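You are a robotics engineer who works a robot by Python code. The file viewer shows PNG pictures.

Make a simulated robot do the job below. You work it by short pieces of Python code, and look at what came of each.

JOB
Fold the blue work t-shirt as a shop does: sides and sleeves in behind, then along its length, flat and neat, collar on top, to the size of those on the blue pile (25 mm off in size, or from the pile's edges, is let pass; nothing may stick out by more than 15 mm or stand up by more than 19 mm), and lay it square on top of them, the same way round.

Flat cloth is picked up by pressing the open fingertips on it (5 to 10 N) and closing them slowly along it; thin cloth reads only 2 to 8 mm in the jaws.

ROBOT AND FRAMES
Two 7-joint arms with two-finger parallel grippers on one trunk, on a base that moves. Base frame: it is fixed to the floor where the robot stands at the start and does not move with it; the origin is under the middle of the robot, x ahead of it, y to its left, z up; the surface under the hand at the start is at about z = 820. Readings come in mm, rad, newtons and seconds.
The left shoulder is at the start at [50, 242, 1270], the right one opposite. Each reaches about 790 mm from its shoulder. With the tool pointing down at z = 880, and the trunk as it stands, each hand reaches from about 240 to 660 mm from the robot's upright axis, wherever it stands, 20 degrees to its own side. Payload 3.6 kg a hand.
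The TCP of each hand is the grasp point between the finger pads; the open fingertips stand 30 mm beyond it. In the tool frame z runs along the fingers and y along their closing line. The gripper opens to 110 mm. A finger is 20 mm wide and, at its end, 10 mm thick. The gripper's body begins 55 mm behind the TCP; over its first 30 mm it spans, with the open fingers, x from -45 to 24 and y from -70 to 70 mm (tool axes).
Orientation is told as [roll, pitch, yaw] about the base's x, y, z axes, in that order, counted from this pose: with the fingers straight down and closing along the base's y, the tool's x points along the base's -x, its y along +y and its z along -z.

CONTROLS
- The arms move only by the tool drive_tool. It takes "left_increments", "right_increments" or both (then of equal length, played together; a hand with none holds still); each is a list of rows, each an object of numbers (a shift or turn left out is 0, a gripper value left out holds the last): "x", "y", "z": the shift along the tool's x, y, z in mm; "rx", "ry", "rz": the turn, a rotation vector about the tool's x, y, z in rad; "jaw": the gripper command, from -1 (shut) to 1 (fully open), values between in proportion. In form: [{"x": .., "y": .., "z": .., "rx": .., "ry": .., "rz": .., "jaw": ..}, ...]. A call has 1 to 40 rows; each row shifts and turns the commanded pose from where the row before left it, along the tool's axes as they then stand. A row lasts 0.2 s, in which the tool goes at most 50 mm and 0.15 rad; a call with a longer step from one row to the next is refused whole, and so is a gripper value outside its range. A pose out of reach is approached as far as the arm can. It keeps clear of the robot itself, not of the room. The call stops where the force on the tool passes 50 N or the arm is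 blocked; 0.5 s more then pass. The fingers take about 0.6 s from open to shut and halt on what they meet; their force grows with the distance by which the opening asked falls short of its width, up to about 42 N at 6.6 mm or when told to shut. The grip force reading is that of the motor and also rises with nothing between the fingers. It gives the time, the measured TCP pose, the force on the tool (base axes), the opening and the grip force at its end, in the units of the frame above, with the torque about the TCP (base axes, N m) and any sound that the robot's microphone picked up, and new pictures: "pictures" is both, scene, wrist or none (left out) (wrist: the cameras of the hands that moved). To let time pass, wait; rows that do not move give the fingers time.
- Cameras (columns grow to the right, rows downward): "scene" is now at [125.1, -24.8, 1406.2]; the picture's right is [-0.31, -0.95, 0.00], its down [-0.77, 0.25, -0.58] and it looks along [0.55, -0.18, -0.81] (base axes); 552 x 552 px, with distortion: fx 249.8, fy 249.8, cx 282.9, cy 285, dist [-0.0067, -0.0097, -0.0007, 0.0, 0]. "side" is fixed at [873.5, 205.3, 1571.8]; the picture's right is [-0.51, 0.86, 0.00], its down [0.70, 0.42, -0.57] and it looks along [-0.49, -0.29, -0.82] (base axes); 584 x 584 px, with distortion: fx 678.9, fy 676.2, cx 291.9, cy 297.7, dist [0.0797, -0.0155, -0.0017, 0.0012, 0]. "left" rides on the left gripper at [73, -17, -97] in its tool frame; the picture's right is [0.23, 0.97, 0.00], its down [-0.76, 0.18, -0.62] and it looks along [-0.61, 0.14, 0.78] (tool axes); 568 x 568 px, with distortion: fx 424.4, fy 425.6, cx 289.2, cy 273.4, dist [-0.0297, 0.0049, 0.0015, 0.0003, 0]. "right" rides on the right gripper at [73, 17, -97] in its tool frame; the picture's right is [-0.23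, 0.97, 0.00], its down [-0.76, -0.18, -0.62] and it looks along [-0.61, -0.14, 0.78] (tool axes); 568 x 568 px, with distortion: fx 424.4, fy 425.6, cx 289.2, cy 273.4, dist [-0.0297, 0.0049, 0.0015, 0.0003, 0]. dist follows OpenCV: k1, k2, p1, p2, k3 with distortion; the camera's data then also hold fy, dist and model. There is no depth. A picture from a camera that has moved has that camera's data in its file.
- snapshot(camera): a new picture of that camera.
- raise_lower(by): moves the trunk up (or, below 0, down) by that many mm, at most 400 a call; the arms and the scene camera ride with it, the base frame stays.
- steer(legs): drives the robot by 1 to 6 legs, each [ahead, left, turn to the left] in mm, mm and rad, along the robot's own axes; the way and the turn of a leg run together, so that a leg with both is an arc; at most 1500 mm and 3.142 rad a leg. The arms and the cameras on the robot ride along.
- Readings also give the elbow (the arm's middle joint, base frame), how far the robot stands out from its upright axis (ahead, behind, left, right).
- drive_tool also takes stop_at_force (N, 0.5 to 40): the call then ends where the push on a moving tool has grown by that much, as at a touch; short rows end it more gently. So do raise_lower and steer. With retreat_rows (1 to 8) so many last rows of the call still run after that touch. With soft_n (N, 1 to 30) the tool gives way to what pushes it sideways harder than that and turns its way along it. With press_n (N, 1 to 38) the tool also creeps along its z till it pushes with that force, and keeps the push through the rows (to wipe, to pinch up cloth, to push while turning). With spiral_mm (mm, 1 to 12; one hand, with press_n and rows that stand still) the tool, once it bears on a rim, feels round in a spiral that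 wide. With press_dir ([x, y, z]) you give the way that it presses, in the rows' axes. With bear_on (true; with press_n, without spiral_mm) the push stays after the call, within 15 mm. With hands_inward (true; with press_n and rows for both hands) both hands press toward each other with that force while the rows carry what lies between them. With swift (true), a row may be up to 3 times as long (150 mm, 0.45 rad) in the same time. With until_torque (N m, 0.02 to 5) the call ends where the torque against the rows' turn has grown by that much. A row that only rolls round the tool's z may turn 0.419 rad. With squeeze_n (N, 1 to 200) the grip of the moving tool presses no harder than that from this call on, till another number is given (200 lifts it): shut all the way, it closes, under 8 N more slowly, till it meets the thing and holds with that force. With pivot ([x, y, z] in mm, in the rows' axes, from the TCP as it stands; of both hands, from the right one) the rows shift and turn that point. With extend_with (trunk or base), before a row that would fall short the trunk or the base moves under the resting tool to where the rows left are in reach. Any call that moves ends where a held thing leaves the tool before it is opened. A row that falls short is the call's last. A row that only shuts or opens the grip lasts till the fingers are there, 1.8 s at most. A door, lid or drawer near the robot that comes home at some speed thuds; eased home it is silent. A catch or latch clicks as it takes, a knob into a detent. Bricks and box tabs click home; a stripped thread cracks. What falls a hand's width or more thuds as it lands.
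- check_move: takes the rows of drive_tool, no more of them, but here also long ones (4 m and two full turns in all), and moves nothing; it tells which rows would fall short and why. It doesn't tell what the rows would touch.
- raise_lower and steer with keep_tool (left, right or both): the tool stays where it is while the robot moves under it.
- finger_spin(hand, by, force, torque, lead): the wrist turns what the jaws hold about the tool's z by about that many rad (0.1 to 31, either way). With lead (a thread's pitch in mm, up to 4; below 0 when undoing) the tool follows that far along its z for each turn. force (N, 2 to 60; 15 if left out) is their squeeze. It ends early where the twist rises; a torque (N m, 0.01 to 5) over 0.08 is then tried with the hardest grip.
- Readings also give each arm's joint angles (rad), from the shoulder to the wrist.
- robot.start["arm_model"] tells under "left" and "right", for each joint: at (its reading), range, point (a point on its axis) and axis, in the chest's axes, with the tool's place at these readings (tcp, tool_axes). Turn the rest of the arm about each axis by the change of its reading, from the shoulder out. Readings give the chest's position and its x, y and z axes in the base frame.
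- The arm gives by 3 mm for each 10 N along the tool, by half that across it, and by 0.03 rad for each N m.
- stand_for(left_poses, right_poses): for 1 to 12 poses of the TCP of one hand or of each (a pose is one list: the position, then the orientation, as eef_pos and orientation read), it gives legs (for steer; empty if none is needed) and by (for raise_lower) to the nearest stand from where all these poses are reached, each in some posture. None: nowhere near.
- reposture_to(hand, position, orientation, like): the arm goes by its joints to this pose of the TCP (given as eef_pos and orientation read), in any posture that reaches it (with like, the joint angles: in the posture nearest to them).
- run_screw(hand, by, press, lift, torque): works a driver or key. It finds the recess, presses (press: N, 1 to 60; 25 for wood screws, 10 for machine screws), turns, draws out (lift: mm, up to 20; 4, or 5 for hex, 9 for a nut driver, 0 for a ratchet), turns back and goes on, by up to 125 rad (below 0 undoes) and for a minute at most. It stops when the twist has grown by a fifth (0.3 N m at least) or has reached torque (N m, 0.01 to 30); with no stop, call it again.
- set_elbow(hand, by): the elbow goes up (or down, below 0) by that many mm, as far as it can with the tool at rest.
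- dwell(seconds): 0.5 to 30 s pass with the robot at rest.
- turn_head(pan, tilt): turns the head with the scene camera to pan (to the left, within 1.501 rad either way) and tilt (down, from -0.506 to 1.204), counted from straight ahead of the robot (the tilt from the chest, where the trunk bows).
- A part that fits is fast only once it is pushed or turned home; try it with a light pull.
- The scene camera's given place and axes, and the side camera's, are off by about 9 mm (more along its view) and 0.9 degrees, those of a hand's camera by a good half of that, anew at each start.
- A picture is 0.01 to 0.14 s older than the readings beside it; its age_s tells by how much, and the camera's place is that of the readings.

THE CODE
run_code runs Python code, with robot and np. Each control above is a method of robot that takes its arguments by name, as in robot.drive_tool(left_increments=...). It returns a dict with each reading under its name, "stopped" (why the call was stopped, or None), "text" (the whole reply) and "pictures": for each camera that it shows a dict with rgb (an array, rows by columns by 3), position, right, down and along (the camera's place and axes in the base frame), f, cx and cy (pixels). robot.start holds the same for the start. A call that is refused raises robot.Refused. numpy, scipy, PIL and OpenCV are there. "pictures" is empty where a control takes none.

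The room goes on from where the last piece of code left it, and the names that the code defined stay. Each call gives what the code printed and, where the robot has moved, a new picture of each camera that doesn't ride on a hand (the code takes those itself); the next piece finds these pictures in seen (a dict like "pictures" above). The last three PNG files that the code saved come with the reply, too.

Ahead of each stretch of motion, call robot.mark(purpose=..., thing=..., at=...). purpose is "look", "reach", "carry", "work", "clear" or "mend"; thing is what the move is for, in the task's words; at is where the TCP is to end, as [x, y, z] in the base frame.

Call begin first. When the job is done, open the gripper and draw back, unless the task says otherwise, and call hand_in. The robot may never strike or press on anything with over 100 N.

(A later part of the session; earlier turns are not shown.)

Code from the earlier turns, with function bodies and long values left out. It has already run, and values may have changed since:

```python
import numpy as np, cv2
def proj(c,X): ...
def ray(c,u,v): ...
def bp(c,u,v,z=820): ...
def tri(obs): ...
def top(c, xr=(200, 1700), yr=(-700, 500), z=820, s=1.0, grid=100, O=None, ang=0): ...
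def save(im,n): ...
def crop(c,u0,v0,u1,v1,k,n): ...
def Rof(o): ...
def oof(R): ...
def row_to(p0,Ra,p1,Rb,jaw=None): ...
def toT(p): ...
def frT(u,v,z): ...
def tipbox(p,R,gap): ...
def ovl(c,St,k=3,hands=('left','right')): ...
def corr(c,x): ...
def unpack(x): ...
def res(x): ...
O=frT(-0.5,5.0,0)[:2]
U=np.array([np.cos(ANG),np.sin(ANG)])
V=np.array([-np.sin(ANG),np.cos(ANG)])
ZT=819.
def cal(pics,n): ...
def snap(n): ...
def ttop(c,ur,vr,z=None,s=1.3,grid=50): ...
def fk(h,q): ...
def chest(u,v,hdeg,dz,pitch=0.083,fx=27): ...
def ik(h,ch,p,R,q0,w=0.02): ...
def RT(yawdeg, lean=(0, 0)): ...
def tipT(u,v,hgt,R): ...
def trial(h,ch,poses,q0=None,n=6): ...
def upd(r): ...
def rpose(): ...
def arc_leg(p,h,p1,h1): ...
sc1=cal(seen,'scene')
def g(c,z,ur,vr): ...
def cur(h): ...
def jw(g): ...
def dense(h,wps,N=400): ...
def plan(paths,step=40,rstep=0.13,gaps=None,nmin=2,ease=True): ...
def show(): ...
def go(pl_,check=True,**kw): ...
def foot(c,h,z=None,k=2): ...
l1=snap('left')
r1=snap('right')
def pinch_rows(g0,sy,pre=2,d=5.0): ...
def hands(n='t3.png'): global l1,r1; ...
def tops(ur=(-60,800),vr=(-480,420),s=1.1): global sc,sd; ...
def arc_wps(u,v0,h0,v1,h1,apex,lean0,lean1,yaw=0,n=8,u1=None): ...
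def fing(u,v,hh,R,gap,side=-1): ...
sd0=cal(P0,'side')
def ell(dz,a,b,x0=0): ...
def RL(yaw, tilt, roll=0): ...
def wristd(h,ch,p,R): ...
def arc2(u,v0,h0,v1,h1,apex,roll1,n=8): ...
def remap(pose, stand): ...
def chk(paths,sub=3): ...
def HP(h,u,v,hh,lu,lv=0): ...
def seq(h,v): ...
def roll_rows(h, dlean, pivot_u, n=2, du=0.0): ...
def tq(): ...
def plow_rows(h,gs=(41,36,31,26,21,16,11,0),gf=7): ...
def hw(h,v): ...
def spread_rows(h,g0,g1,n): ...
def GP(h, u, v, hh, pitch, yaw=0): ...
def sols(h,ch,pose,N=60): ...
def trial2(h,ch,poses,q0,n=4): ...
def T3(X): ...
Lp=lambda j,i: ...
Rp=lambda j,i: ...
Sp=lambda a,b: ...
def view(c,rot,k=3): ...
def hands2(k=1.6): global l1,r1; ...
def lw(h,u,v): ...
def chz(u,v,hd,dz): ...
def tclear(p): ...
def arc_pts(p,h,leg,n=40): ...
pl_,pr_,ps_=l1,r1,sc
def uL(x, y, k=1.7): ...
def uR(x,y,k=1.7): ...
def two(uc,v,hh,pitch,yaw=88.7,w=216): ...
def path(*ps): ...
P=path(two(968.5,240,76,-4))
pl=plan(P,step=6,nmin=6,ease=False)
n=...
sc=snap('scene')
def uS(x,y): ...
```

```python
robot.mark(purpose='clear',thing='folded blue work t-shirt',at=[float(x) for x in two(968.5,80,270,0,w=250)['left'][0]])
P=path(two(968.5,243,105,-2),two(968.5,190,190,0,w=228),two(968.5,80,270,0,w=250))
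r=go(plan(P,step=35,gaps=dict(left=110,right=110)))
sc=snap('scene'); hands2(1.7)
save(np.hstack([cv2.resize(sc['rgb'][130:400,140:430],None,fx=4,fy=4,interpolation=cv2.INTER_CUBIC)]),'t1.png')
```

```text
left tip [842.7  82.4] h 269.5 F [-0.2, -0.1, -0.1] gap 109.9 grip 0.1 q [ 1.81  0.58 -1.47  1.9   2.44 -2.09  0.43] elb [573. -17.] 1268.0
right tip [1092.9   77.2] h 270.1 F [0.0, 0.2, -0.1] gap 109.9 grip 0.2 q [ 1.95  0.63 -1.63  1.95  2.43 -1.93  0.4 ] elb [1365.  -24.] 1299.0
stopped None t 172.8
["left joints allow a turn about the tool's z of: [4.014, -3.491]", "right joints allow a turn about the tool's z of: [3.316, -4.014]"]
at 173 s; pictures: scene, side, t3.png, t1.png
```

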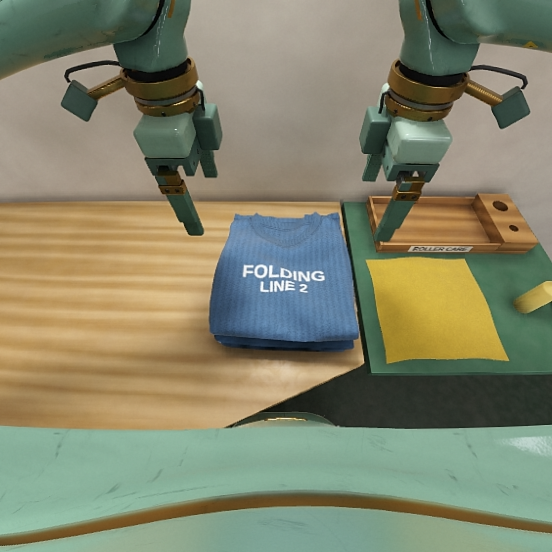

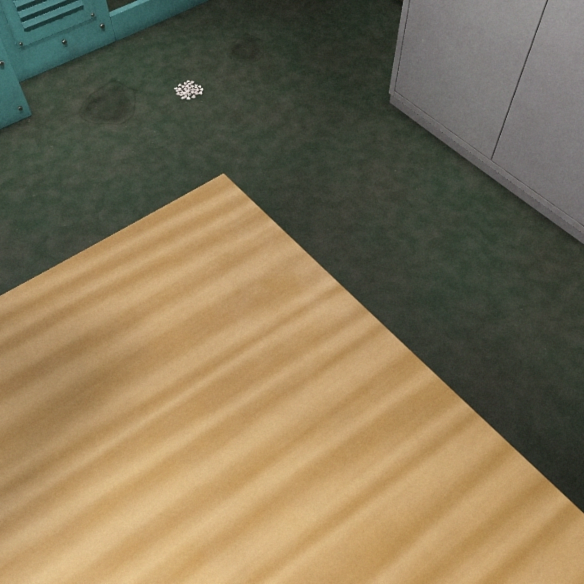

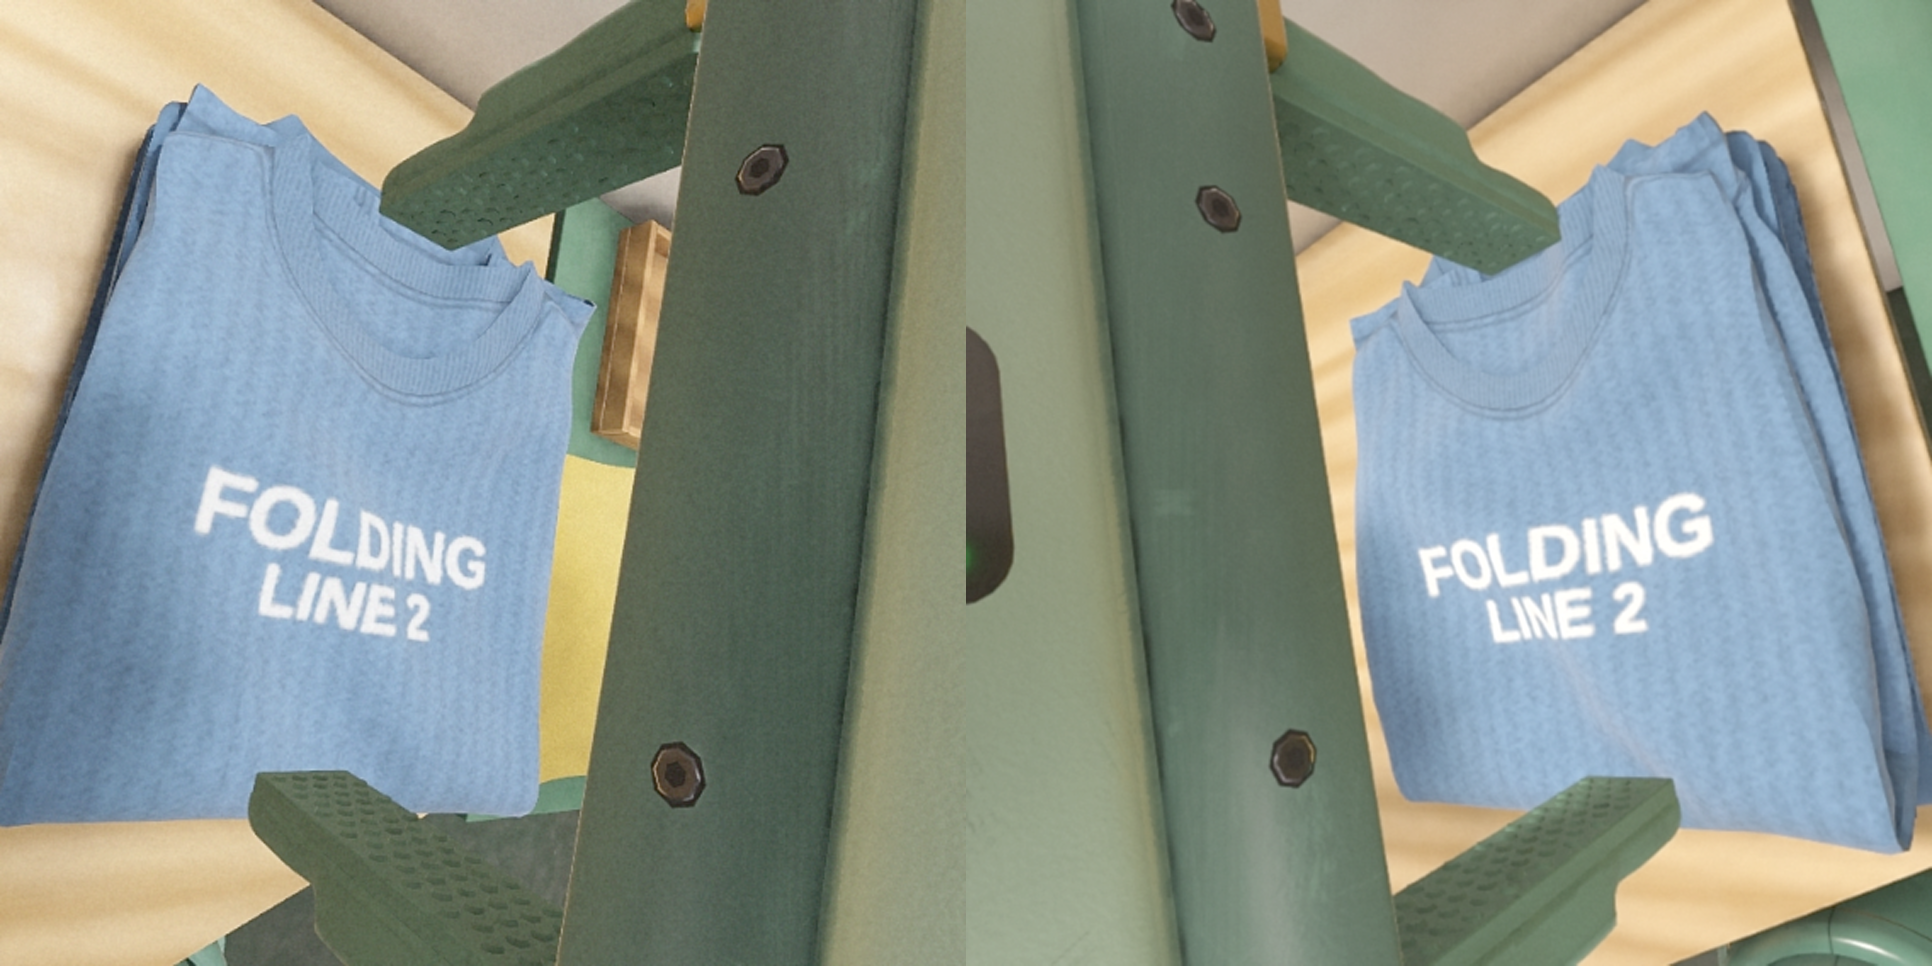

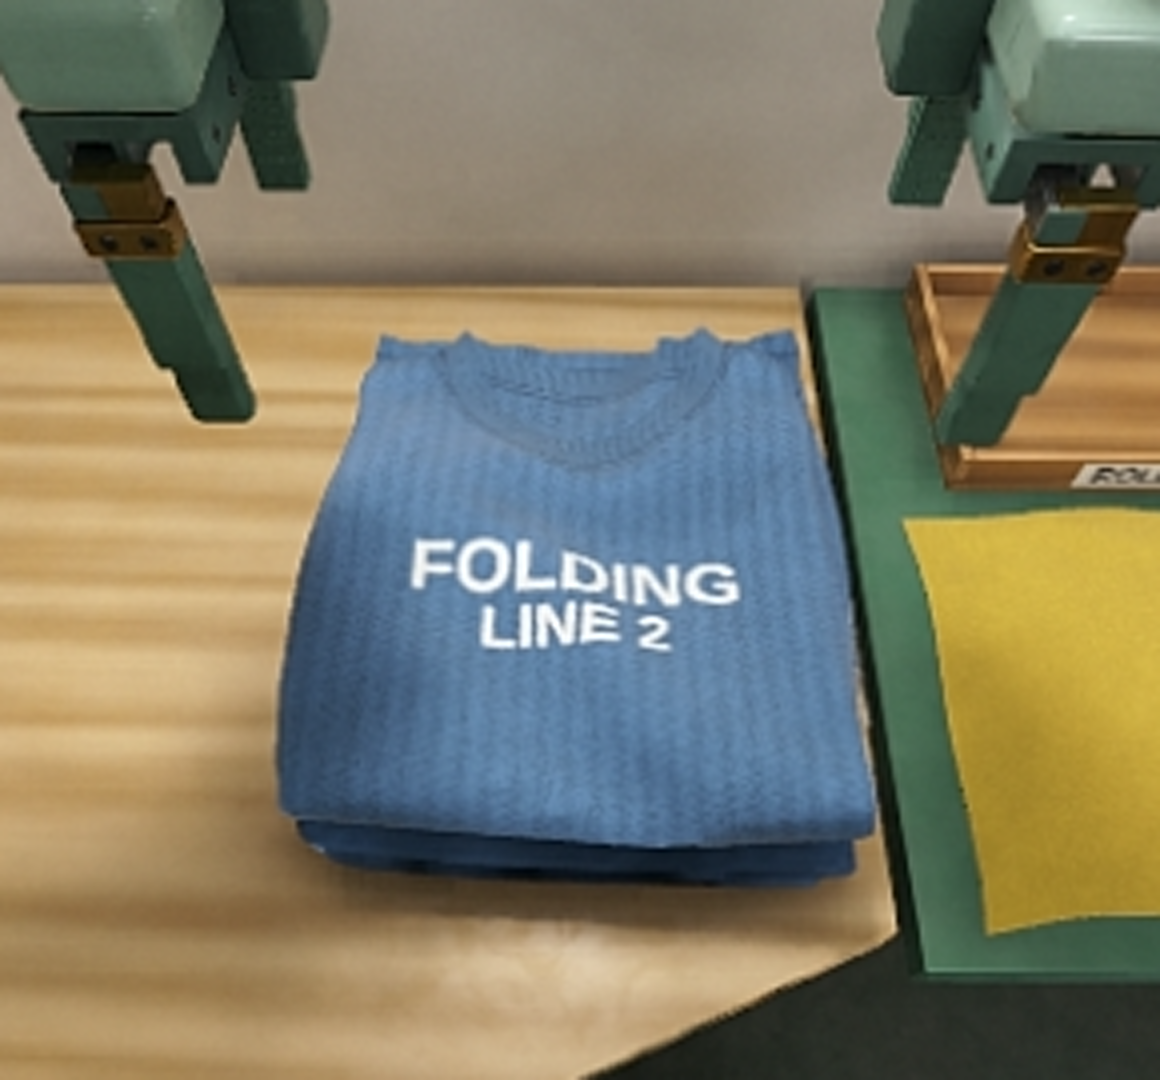

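```python
from scipy import ndimage as ndi
def avg(n,k=6):
    cs=[snap(n) for _ in range(k)]; c=dict(cs[0]); c['rgb']=np.mean([x['rgb'].astype(np.float32) for x in cs],0).round().astype(np.uint8); return c
def sweep(ca,cb,ur=(790,1140),vr=(-100,320),hs=np.arange(30,125,1.5),s=1.0,win=11):
    sc_=[]
    for hh in hs:
        ims=[]
        for c in (ca,cb):
            g=ttop(c,ur,vr,z=ZT+hh,s=s,grid=0).astype(np.float32).mean(2)
            g=ndi.gaussian_filter(g,0.9)-ndi.gaussian_filter(g,4)
            g=g/np.sqrt(ndi.gaussian_filter(g*g,4)+0.3)
            ims.append(g)
        a,b=ims
        f=lambda x:ndi.gaussian_filter(x,win/2)
        sc_.append(f(a*b)/np.sqrt(f(a*a)*f(b*b)+1e-6))
    S=np.array(sc_); return hs[S.argmax(0)],S.max(0),S
def hview(H,Q,ur=(790,1140),vr=(-100,320),lo=40,hi=110,thr=0.3,k=2.4,name='t1.png',step=25):
    im=cv2.applyColorMap(np.clip((H-lo)/(hi-lo)*255,0,255).astype(np.uint8),cv2.COLORMAP_TURBO)[...,::-1].copy()
    im[Q<thr]=40
    im=cv2.resize(im,None,fx=k,fy=k,interpolation=cv2.INTER_NEAREST)
    for u in range(825,1126,step):
        for v in range(-75,301,step):
            i,j=int(ur[1]-u),int(vr[1]-v)
            if 0<=i<H.shape[0] and 0<=j<H.shape[1] and Q[i,j]>thr: cv2.putText(im,str(int(round(H[i,j]))),(int(j*k)-10,int(i*k)+5),0,0.5,(0,0,0),2)
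    for u in range(800,1126,50): cv2.putText(im,str(u),(0,int((ur[1]-u)*k)+5),0,0.5,(255,255,255),1)
    for v in range(-50,301,50): cv2.putText(im,str(v),(int((vr[1]-v)*k)-12,14),0,0.5,(255,255,255),1)
    save(im,name)
la,ra=avg('left'),avg('right')
H,Q,S=sweep(la,ra,win=14); hview(H,Q)
for nm,o in [('tipL',[(l1,*uL(311,135)),(r1,*uR(1406,281)),(sc,*uS(466,331))]),('tipR',[(l1,*uL(530,261)),(r1,*uR(1597,164)),(sc,*uS(703,327))]),
             ('hemL',[(l1,*uL(198,84)),(r1,*uR(1351,320)),(sc,*uS(381,336))]),('hemR',[(l1,*uL(597,305)),(r1,*uR(1706,111)),(sc,*uS(793,331))]),
             ('F',[(l1,*uL(210,467)),(r1,*uR(1418,550)),(sc,*uS(414,541))]),('2',[(l1,*uL(428,640)),(r1,*uR(1646,630)),(sc,*uS(670,651))]),
             ('foldR',[(l1,*uL(532,814)),(r1,*uR(1900,853)),(sc,*uS(872,835))]),('foldL',[(r1,*uR(1408,801)),(sc,*uS(285,812))])]:
    X,e=tri(o); print(nm,T3(X),e)
```

```text
tipL [894.4 269.4  67.4] [array([ 2.2, -0.3]), array([0.9, 1. ]), array([0.8, 0.5])]
tipR [1041.8  260.9   80.1] [array([2.6, 2.3]), array([ 2.3, -1.1]), array([-0.3,  0.6])]
hemL [838.9 266.6  65. ] [array([2.8, 0.4]), array([0.9, 0.6]), array([0.5, 0.6])]
hemR [1097.9  252.3   86. ] [array([2.4, 1.3]), array([3.1, 0.2]), array([0.4, 0.4])]
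F [876.3  97.6  81.6] [array([4.7, 1. ]), array([3.1, 0.1]), array([0.4, 0.3])]
2 [1010.8   31.6   81.6] [array([3.5, 1.3]), array([ 4. , -1.6]), array([-0.6,  0. ])]
foldR [1098.1  -64.4   90.4] [array([ 2. , -1.6]), array([ 7.8, -5.4]), array([-0.9, -1.6])]
foldL [823.  -49.9  71.1] [array([ 1.2, -1.8]), array([-0.7, -0.9])]
at 173 s; pictures: t1.png
```

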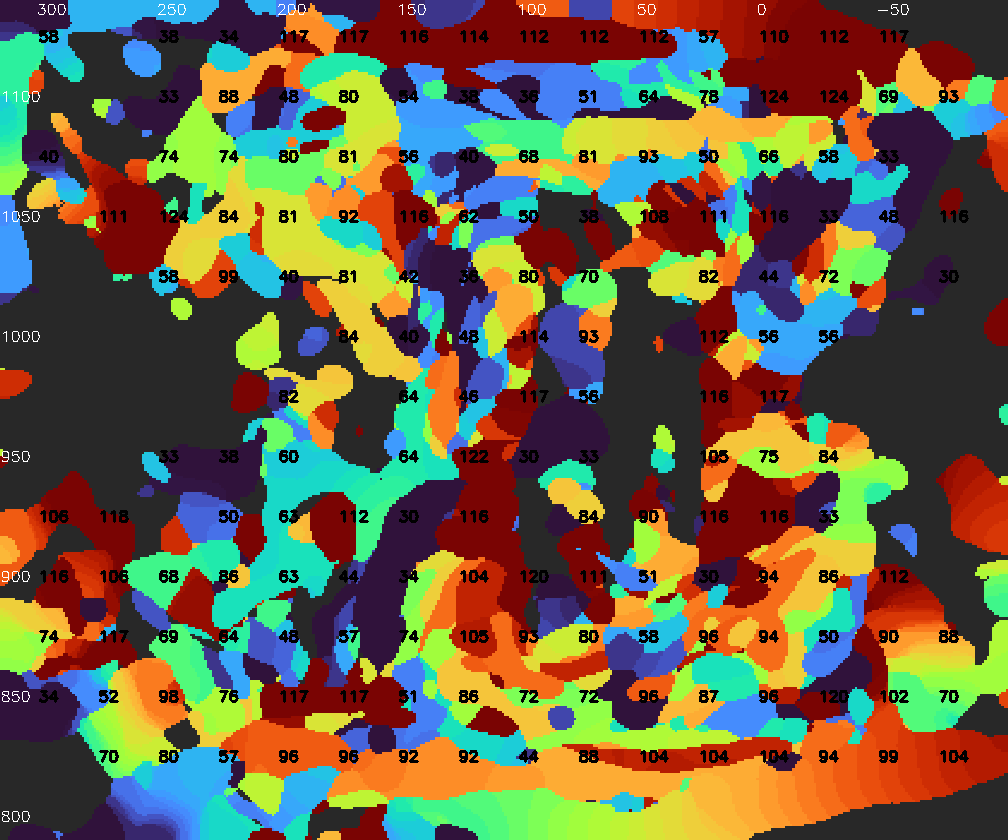

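```python
def nrm(c,ur,vr,hh):
    g=ttop(c,ur,vr,z=ZT+hh,s=1.0,grid=0).astype(np.float32).mean(2)
    g=ndi.gaussian_filter(g,0.8)-ndi.gaussian_filter(g,3)
    return g/np.sqrt(ndi.gaussian_filter(g*g,3)+0.2)
def sweep2(ca,cb,ur=(790,1140),vr=(-100,320),hs=np.arange(40,116,1.0),dvs=range(-10,11),sig=6):
    f=lambda x:cv2.GaussianBlur(x,(0,0),sig)
    best=None
    out=np.zeros((len(hs),len(dvs),ur[1]-ur[0],vr[1]-vr[0]),np.float16)
    for i,hh in enumerate(hs):
        a=nrm(ca,ur,vr,hh); b=nrm(cb,ur,vr,hh); fa=f(a*a); fb=f(b*b)
        for j,dv in enumerate(dvs):
            bb=np.roll(b,dv,1); out[i,j]=f(a*bb)/np.sqrt(fa*np.roll(fb,dv,1)+1e-6)
    return out
hs=np.arange(40,116,1.0); dvs=list(range(-10,11))
V4=sweep2(la,ra,hs=hs,dvs=dvs)
M=V4.max(0).astype(np.float32)
for u in (860,920,980,1040,1080):
    print(u,[(dvs[int(M[:,1140-u-20:1140-u+20,320-v-20:320-v+20].mean((1,2)).argmax())],round(float(M[:,1140-u-20:1140-u+20,320-v-20:320-v+20].mean((1,2)).max()),2)) for v in (-30,20,70,120,170,220)])
```

```text
860 [(8, 0.83), (7, 0.78), (6, 0.69), (6, 0.77), (-7, 0.44), (4, 0.67)]
920 [(8, 0.52), (7, 0.65), (6, 0.72), (6, 0.5), (5, 0.41), (5, 0.62)]
980 [(7, 0.51), (7, 0.62), (6, 0.62), (6, 0.65), (6, 0.5), (5, 0.55)]
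1040 [(7, 0.63), (7, 0.63), (6, 0.73), (6, 0.63), (6, 0.73), (6, 0.53)]
1080 [(7, 0.56), (7, 0.59), (7, 0.58), (7, 0.58), (6, 0.72), (6, 0.5)]
at 173 s; pictures: none, as the robot has not moved
```

```python
def hmap(V4,dvs,hs,lo,hi):
    S=V4[:,[j for j,d in enumerate(dvs) if lo<=d<=hi]].max(1).astype(np.float32)
    S=ndi.gaussian_filter(S,(1,2,2))
    return hs[S.argmax(0)],S.max(0)
H,Q=hmap(V4,dvs,hs,5,8); hview(H,Q,thr=0.33,lo=45,hi=110)
save(np.hstack([ttop(c,(790,1140),(-100,320),z=ZT+78,s=2.2,grid=50) for c in (la,ra)]),'t2.png')
```

```text
at 173 s; pictures: t1.png, t2.png
```

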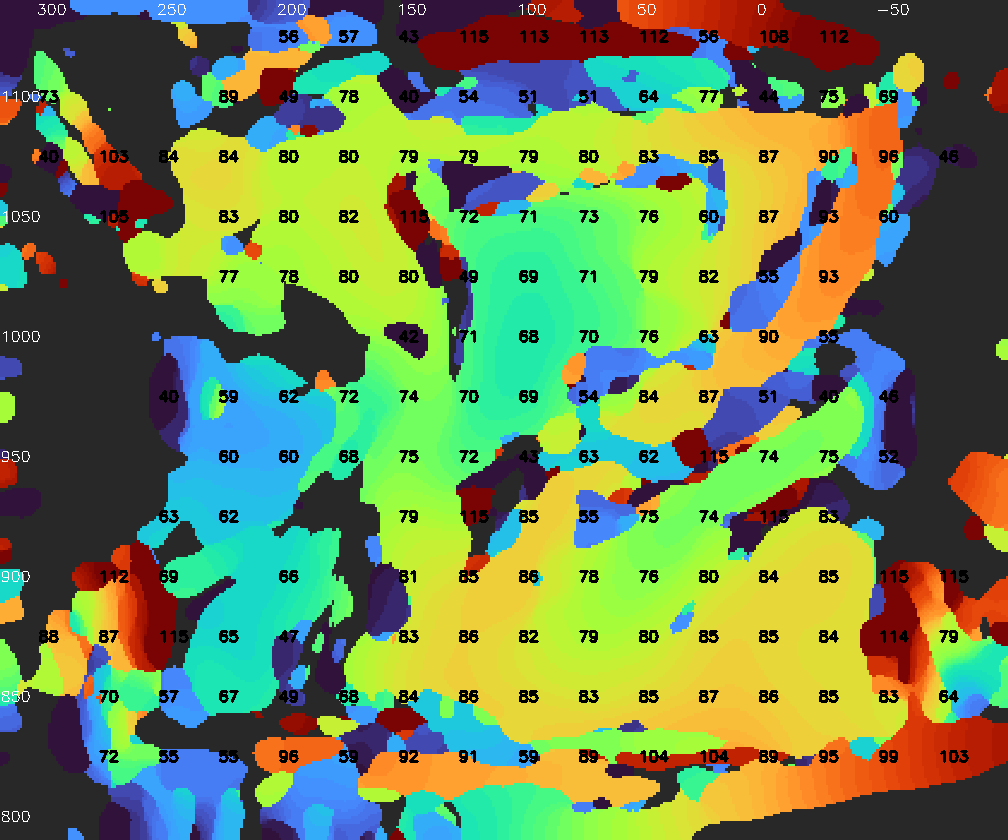

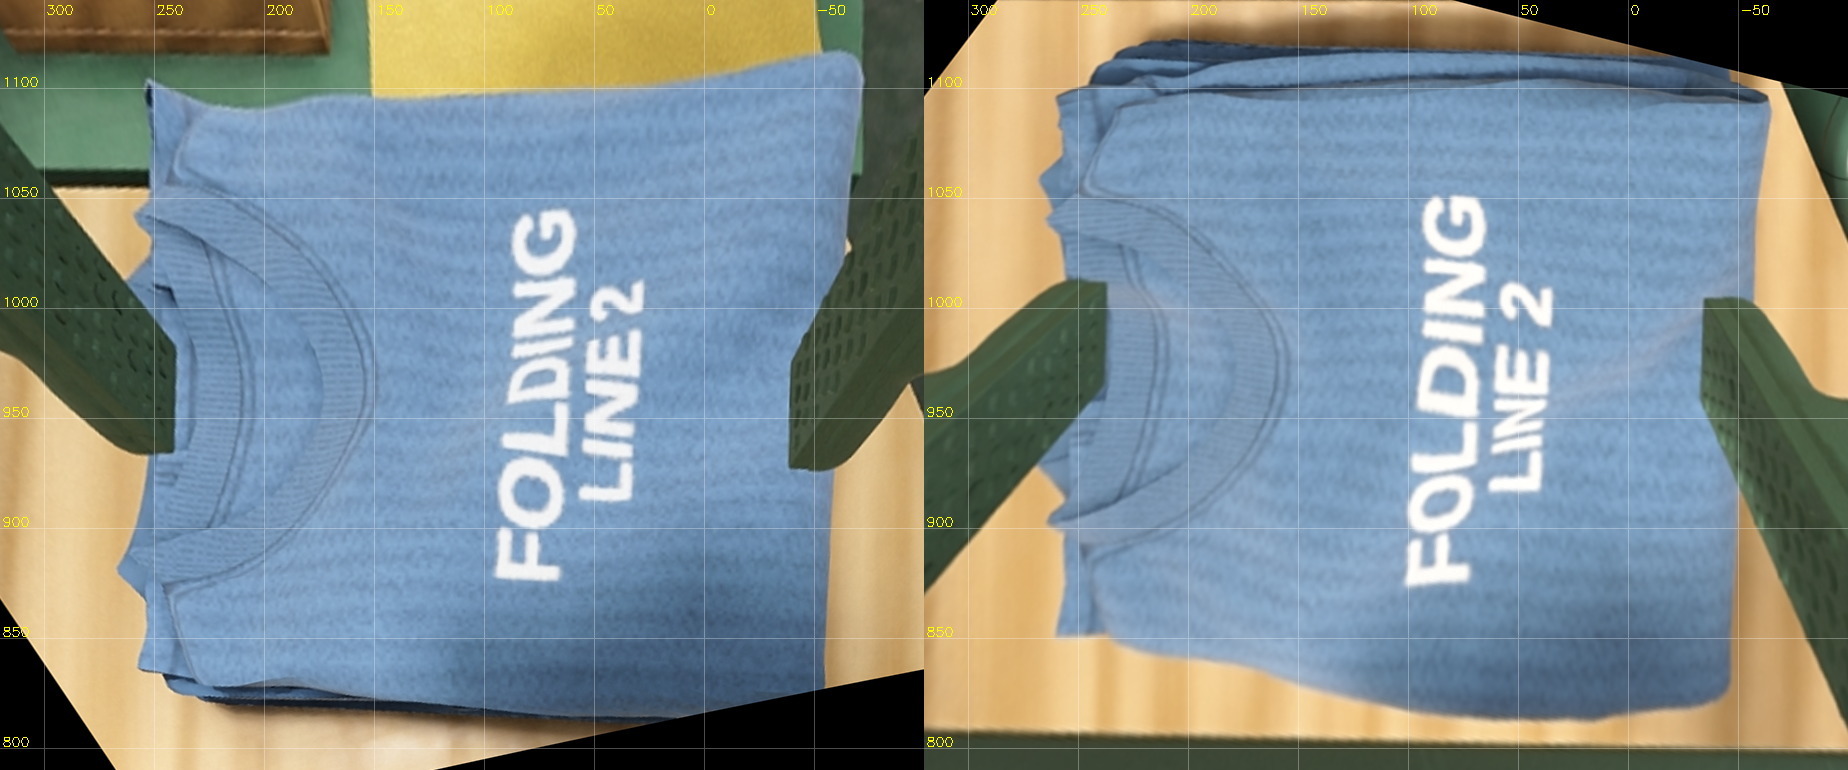

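```python
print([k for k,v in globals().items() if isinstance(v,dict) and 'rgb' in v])
save(np.hstack([ttop(c,(-40,800),(-420,400),z=ZT+2,s=1.1,grid=50) for c in (sc1,sd0)]) if 'sd0' in globals() else ttop(sc1,(-40,800),(-420,400),z=ZT+2,s=1.1,grid=50),'t1.png')
crop(ra,150,0,568,200,4,'t2.png')
```

```text
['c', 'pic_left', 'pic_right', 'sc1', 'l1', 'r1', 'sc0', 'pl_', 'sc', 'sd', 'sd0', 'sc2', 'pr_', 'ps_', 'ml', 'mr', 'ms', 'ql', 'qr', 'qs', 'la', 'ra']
at 173 s; pictures: t1.png, t2.png
```

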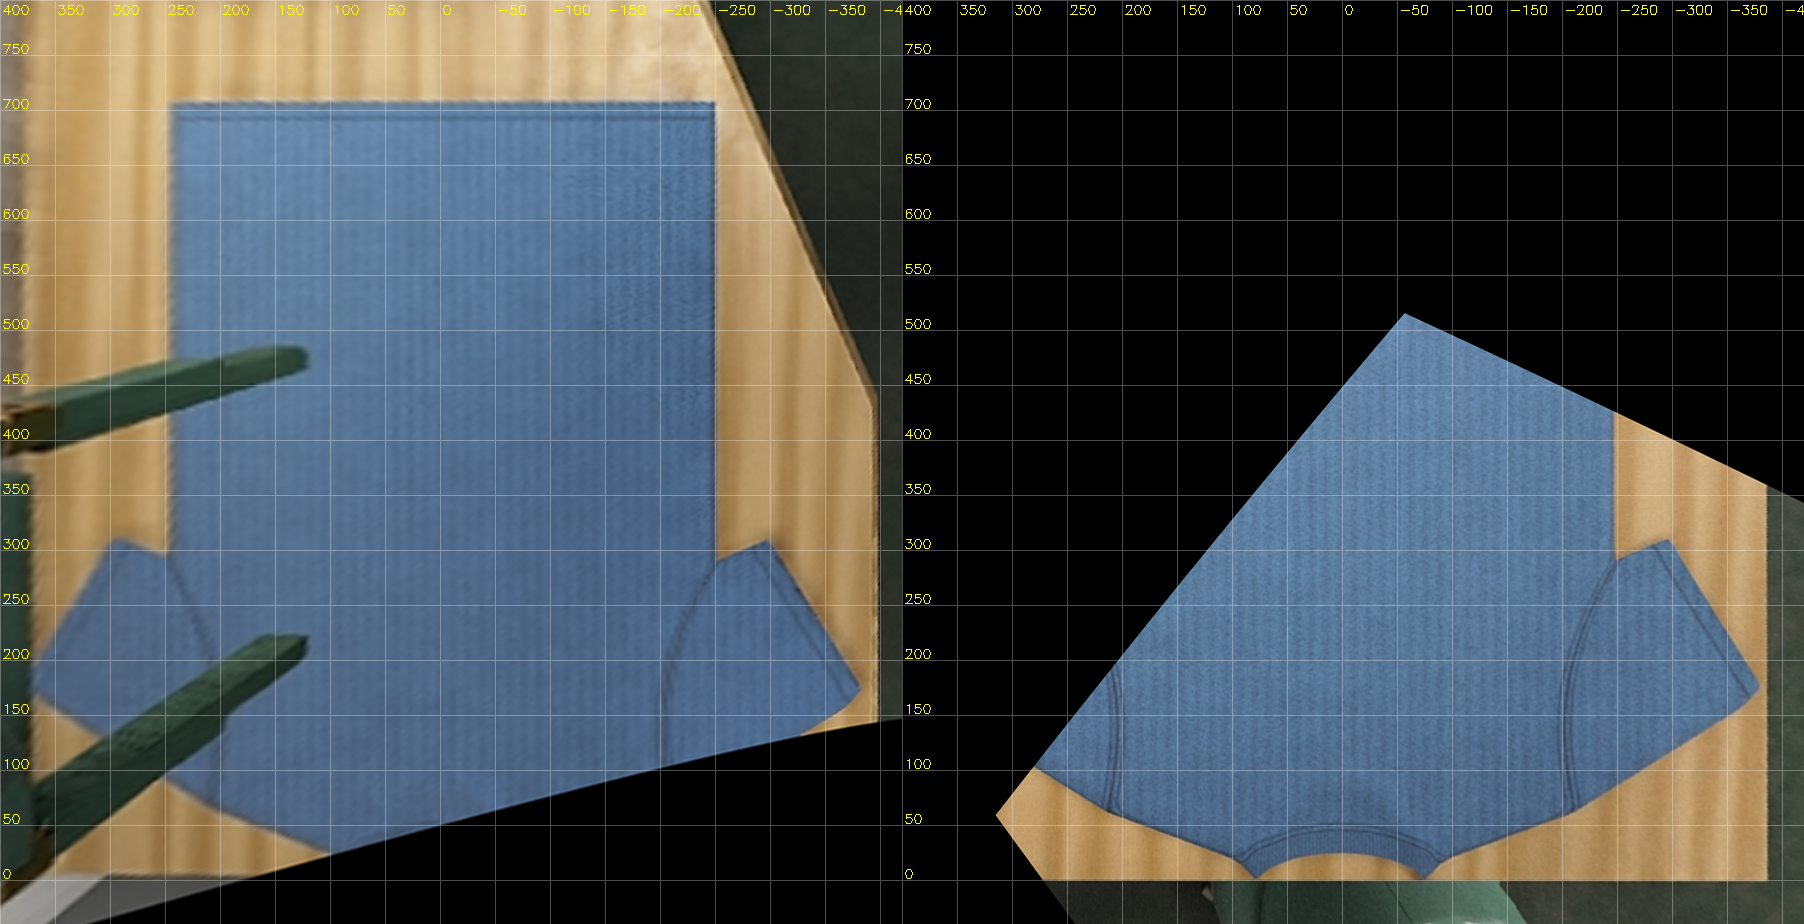

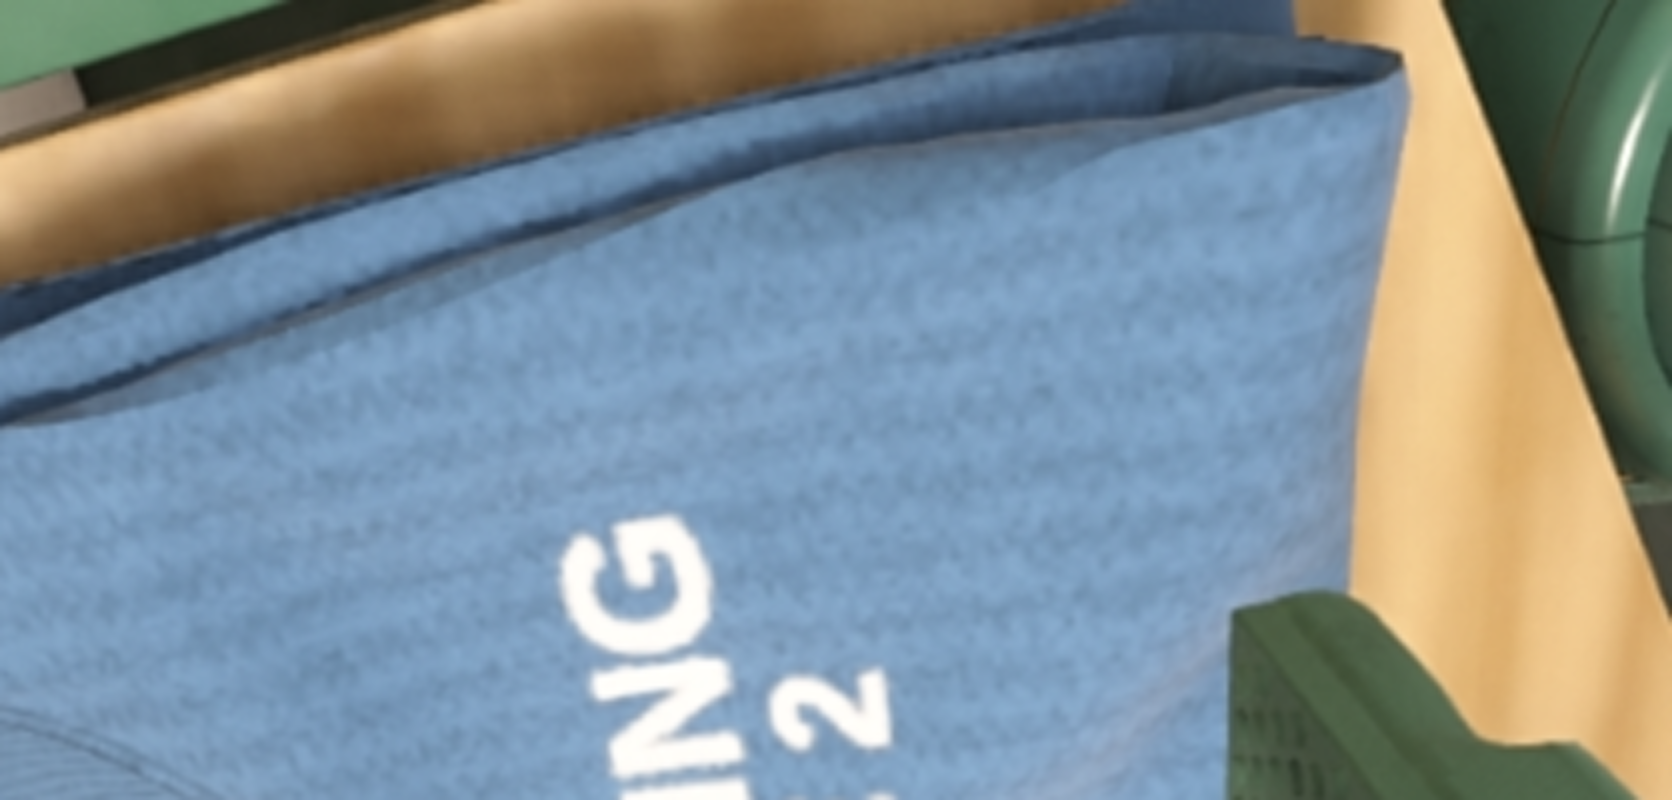

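```python
def vplane(c,v0,ur=(780,1150),hr=(40,460),s=2):
    us=np.arange(ur[0],ur[1],1/s); hh=np.arange(hr[1],hr[0],-1/s); Ug,Hg=np.meshgrid(us,hh)
    X=np.stack([O[0]+Ug*U[0]+v0*V[0],O[1]+Ug*U[1]+v0*V[1],ZT+Hg],-1)
    uv=np.nan_to_num(proj(c,X),nan=-10).astype(np.float32)
    im=cv2.remap(np.ascontiguousarray(c['rgb']),uv[...,0],uv[...,1],cv2.INTER_CUBIC)
    im=np.clip((im/255.)**0.7*255,0,255).astype(np.uint8)
    for h_ in range(50,hr[1],50):
        r_=int((hr[1]-h_)*s); cv2.line(im,(0,r_),(30,r_),(255,255,0),1); cv2.putText(im,str(h_),(2,r_-2),0,0.45,(255,255,0),1)
    return im
save(np.hstack([vplane(ps_,-60),vplane(pl_,-60)]),'t1.png')
crop(pl_,150,60,290,260,6,'t2.png'); crop(ps_,190,270,380,350,7,'t3.png')
```

```text
at 173 s; pictures: t1.png, t2.png, t3.png
```

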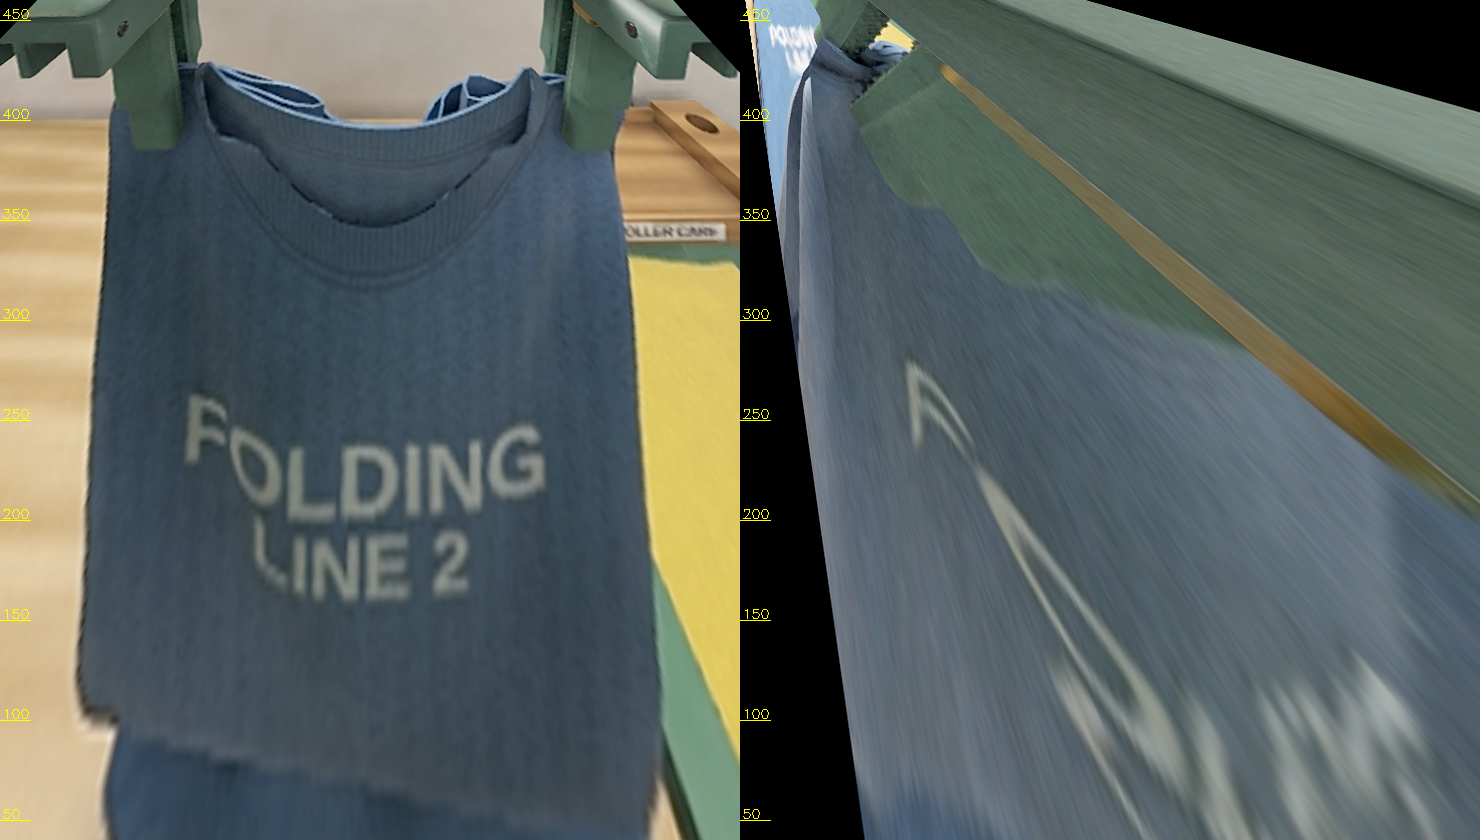

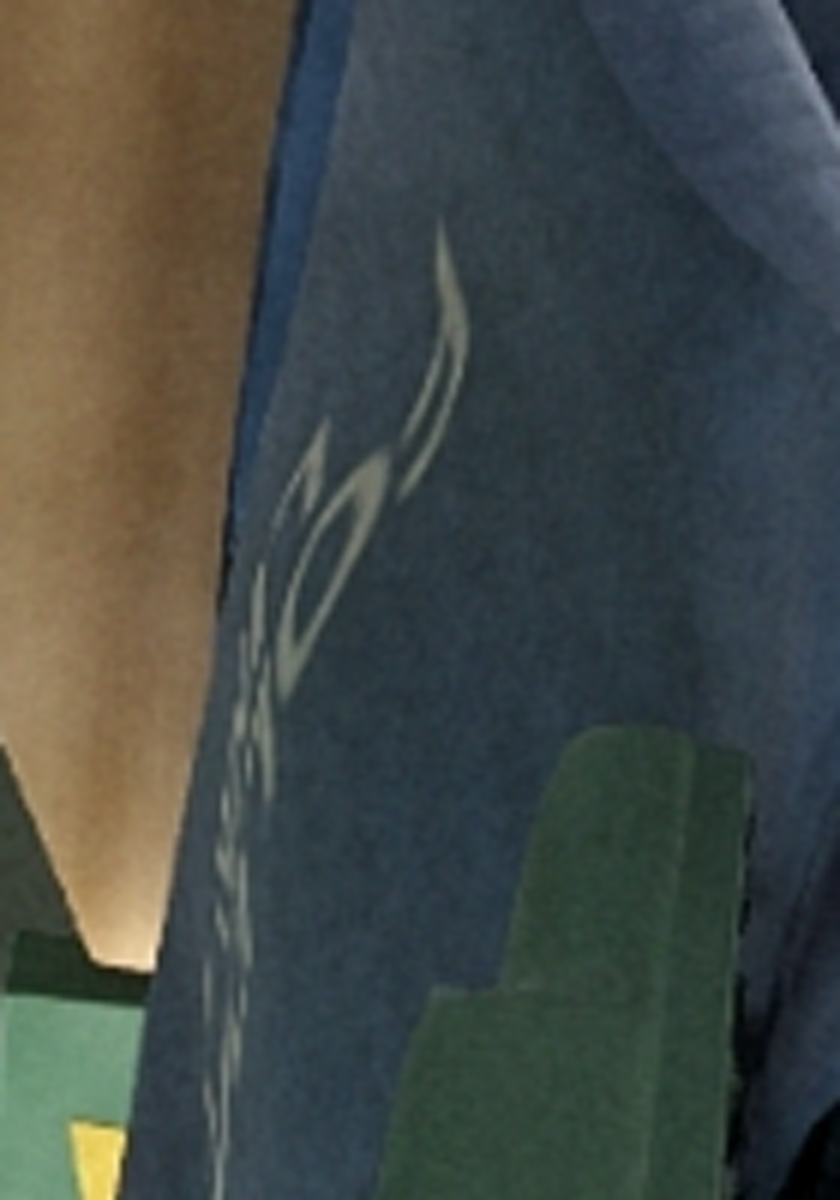

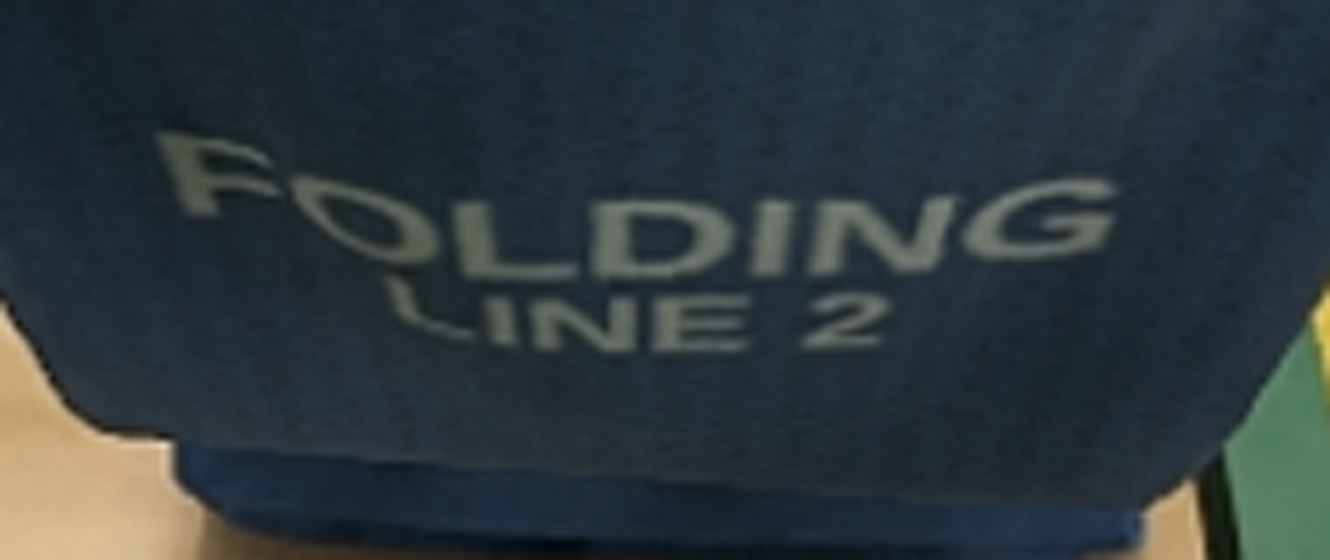

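```python
for nm,o in [('F top',[(pl_,150+468/6-.5,60+335/6-.5),(ps_,190+157/7-.5,270+133/7-.5)]),('F bot',[(pl_,150+440/6-.5,60+215/6-.5),(ps_,190+190/7-.5,270+218/7-.5)])]:
    X,e=tri(o); print(nm,T3(X),e)
for nm,o in [('F top',[(la,*uL(210,467)),(ra,*uR(1418,550)),(sc,*uS(414,541))]),('F bot',[(la,*uL(194,530)),(ra,*uR(1430,598)),(sc,*uS(411,588))])]:
    X,e=tri(o); print(nm,T3(X),e)
crop(sc,200,305,370,360,9,'t1.png')
sa=avg('scene',10); im=cv2.resize(np.clip((sa['rgb'][300:360,200:370]/255.)**0.6*255,0,255).astype(np.uint8),None,fx=9,fy=9,interpolation=cv2.INTER_CUBIC); save(im,'t1.png')
im=cv2.resize(np.clip((la['rgb'][0:170,60:540]/255.)**0.8*255,0,255).astype(np.uint8),None,fx=4,fy=4,interpolation=cv2.INTER_CUBIC); save(im,'t2.png')
im=cv2.resize(np.clip((ra['rgb'][0:200,40:300]/255.)**1.0*255,0,255).astype(np.uint8),None,fx=6,fy=6,interpolation=cv2.INTER_CUBIC); save(im,'t3.png')
```

```text
F top [872.1 -56.6 254.9] [array([1., 1.]), array([-0.4,  0.5])]
F bot [871. -58. 223.] [array([0.8, 0.8]), array([-0.3,  0.4])]
F top [876.3  97.6  81.6] [array([4.7, 1. ]), array([3.1, 0.1]), array([0.4, 0.3])]
F bot [876.3  69.1  79. ] [array([3.9, 1.1]), array([2.4, 0.2]), array([0.2, 0.4])]
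at 173 s; pictures: t1.png, t2.png, t3.png
```

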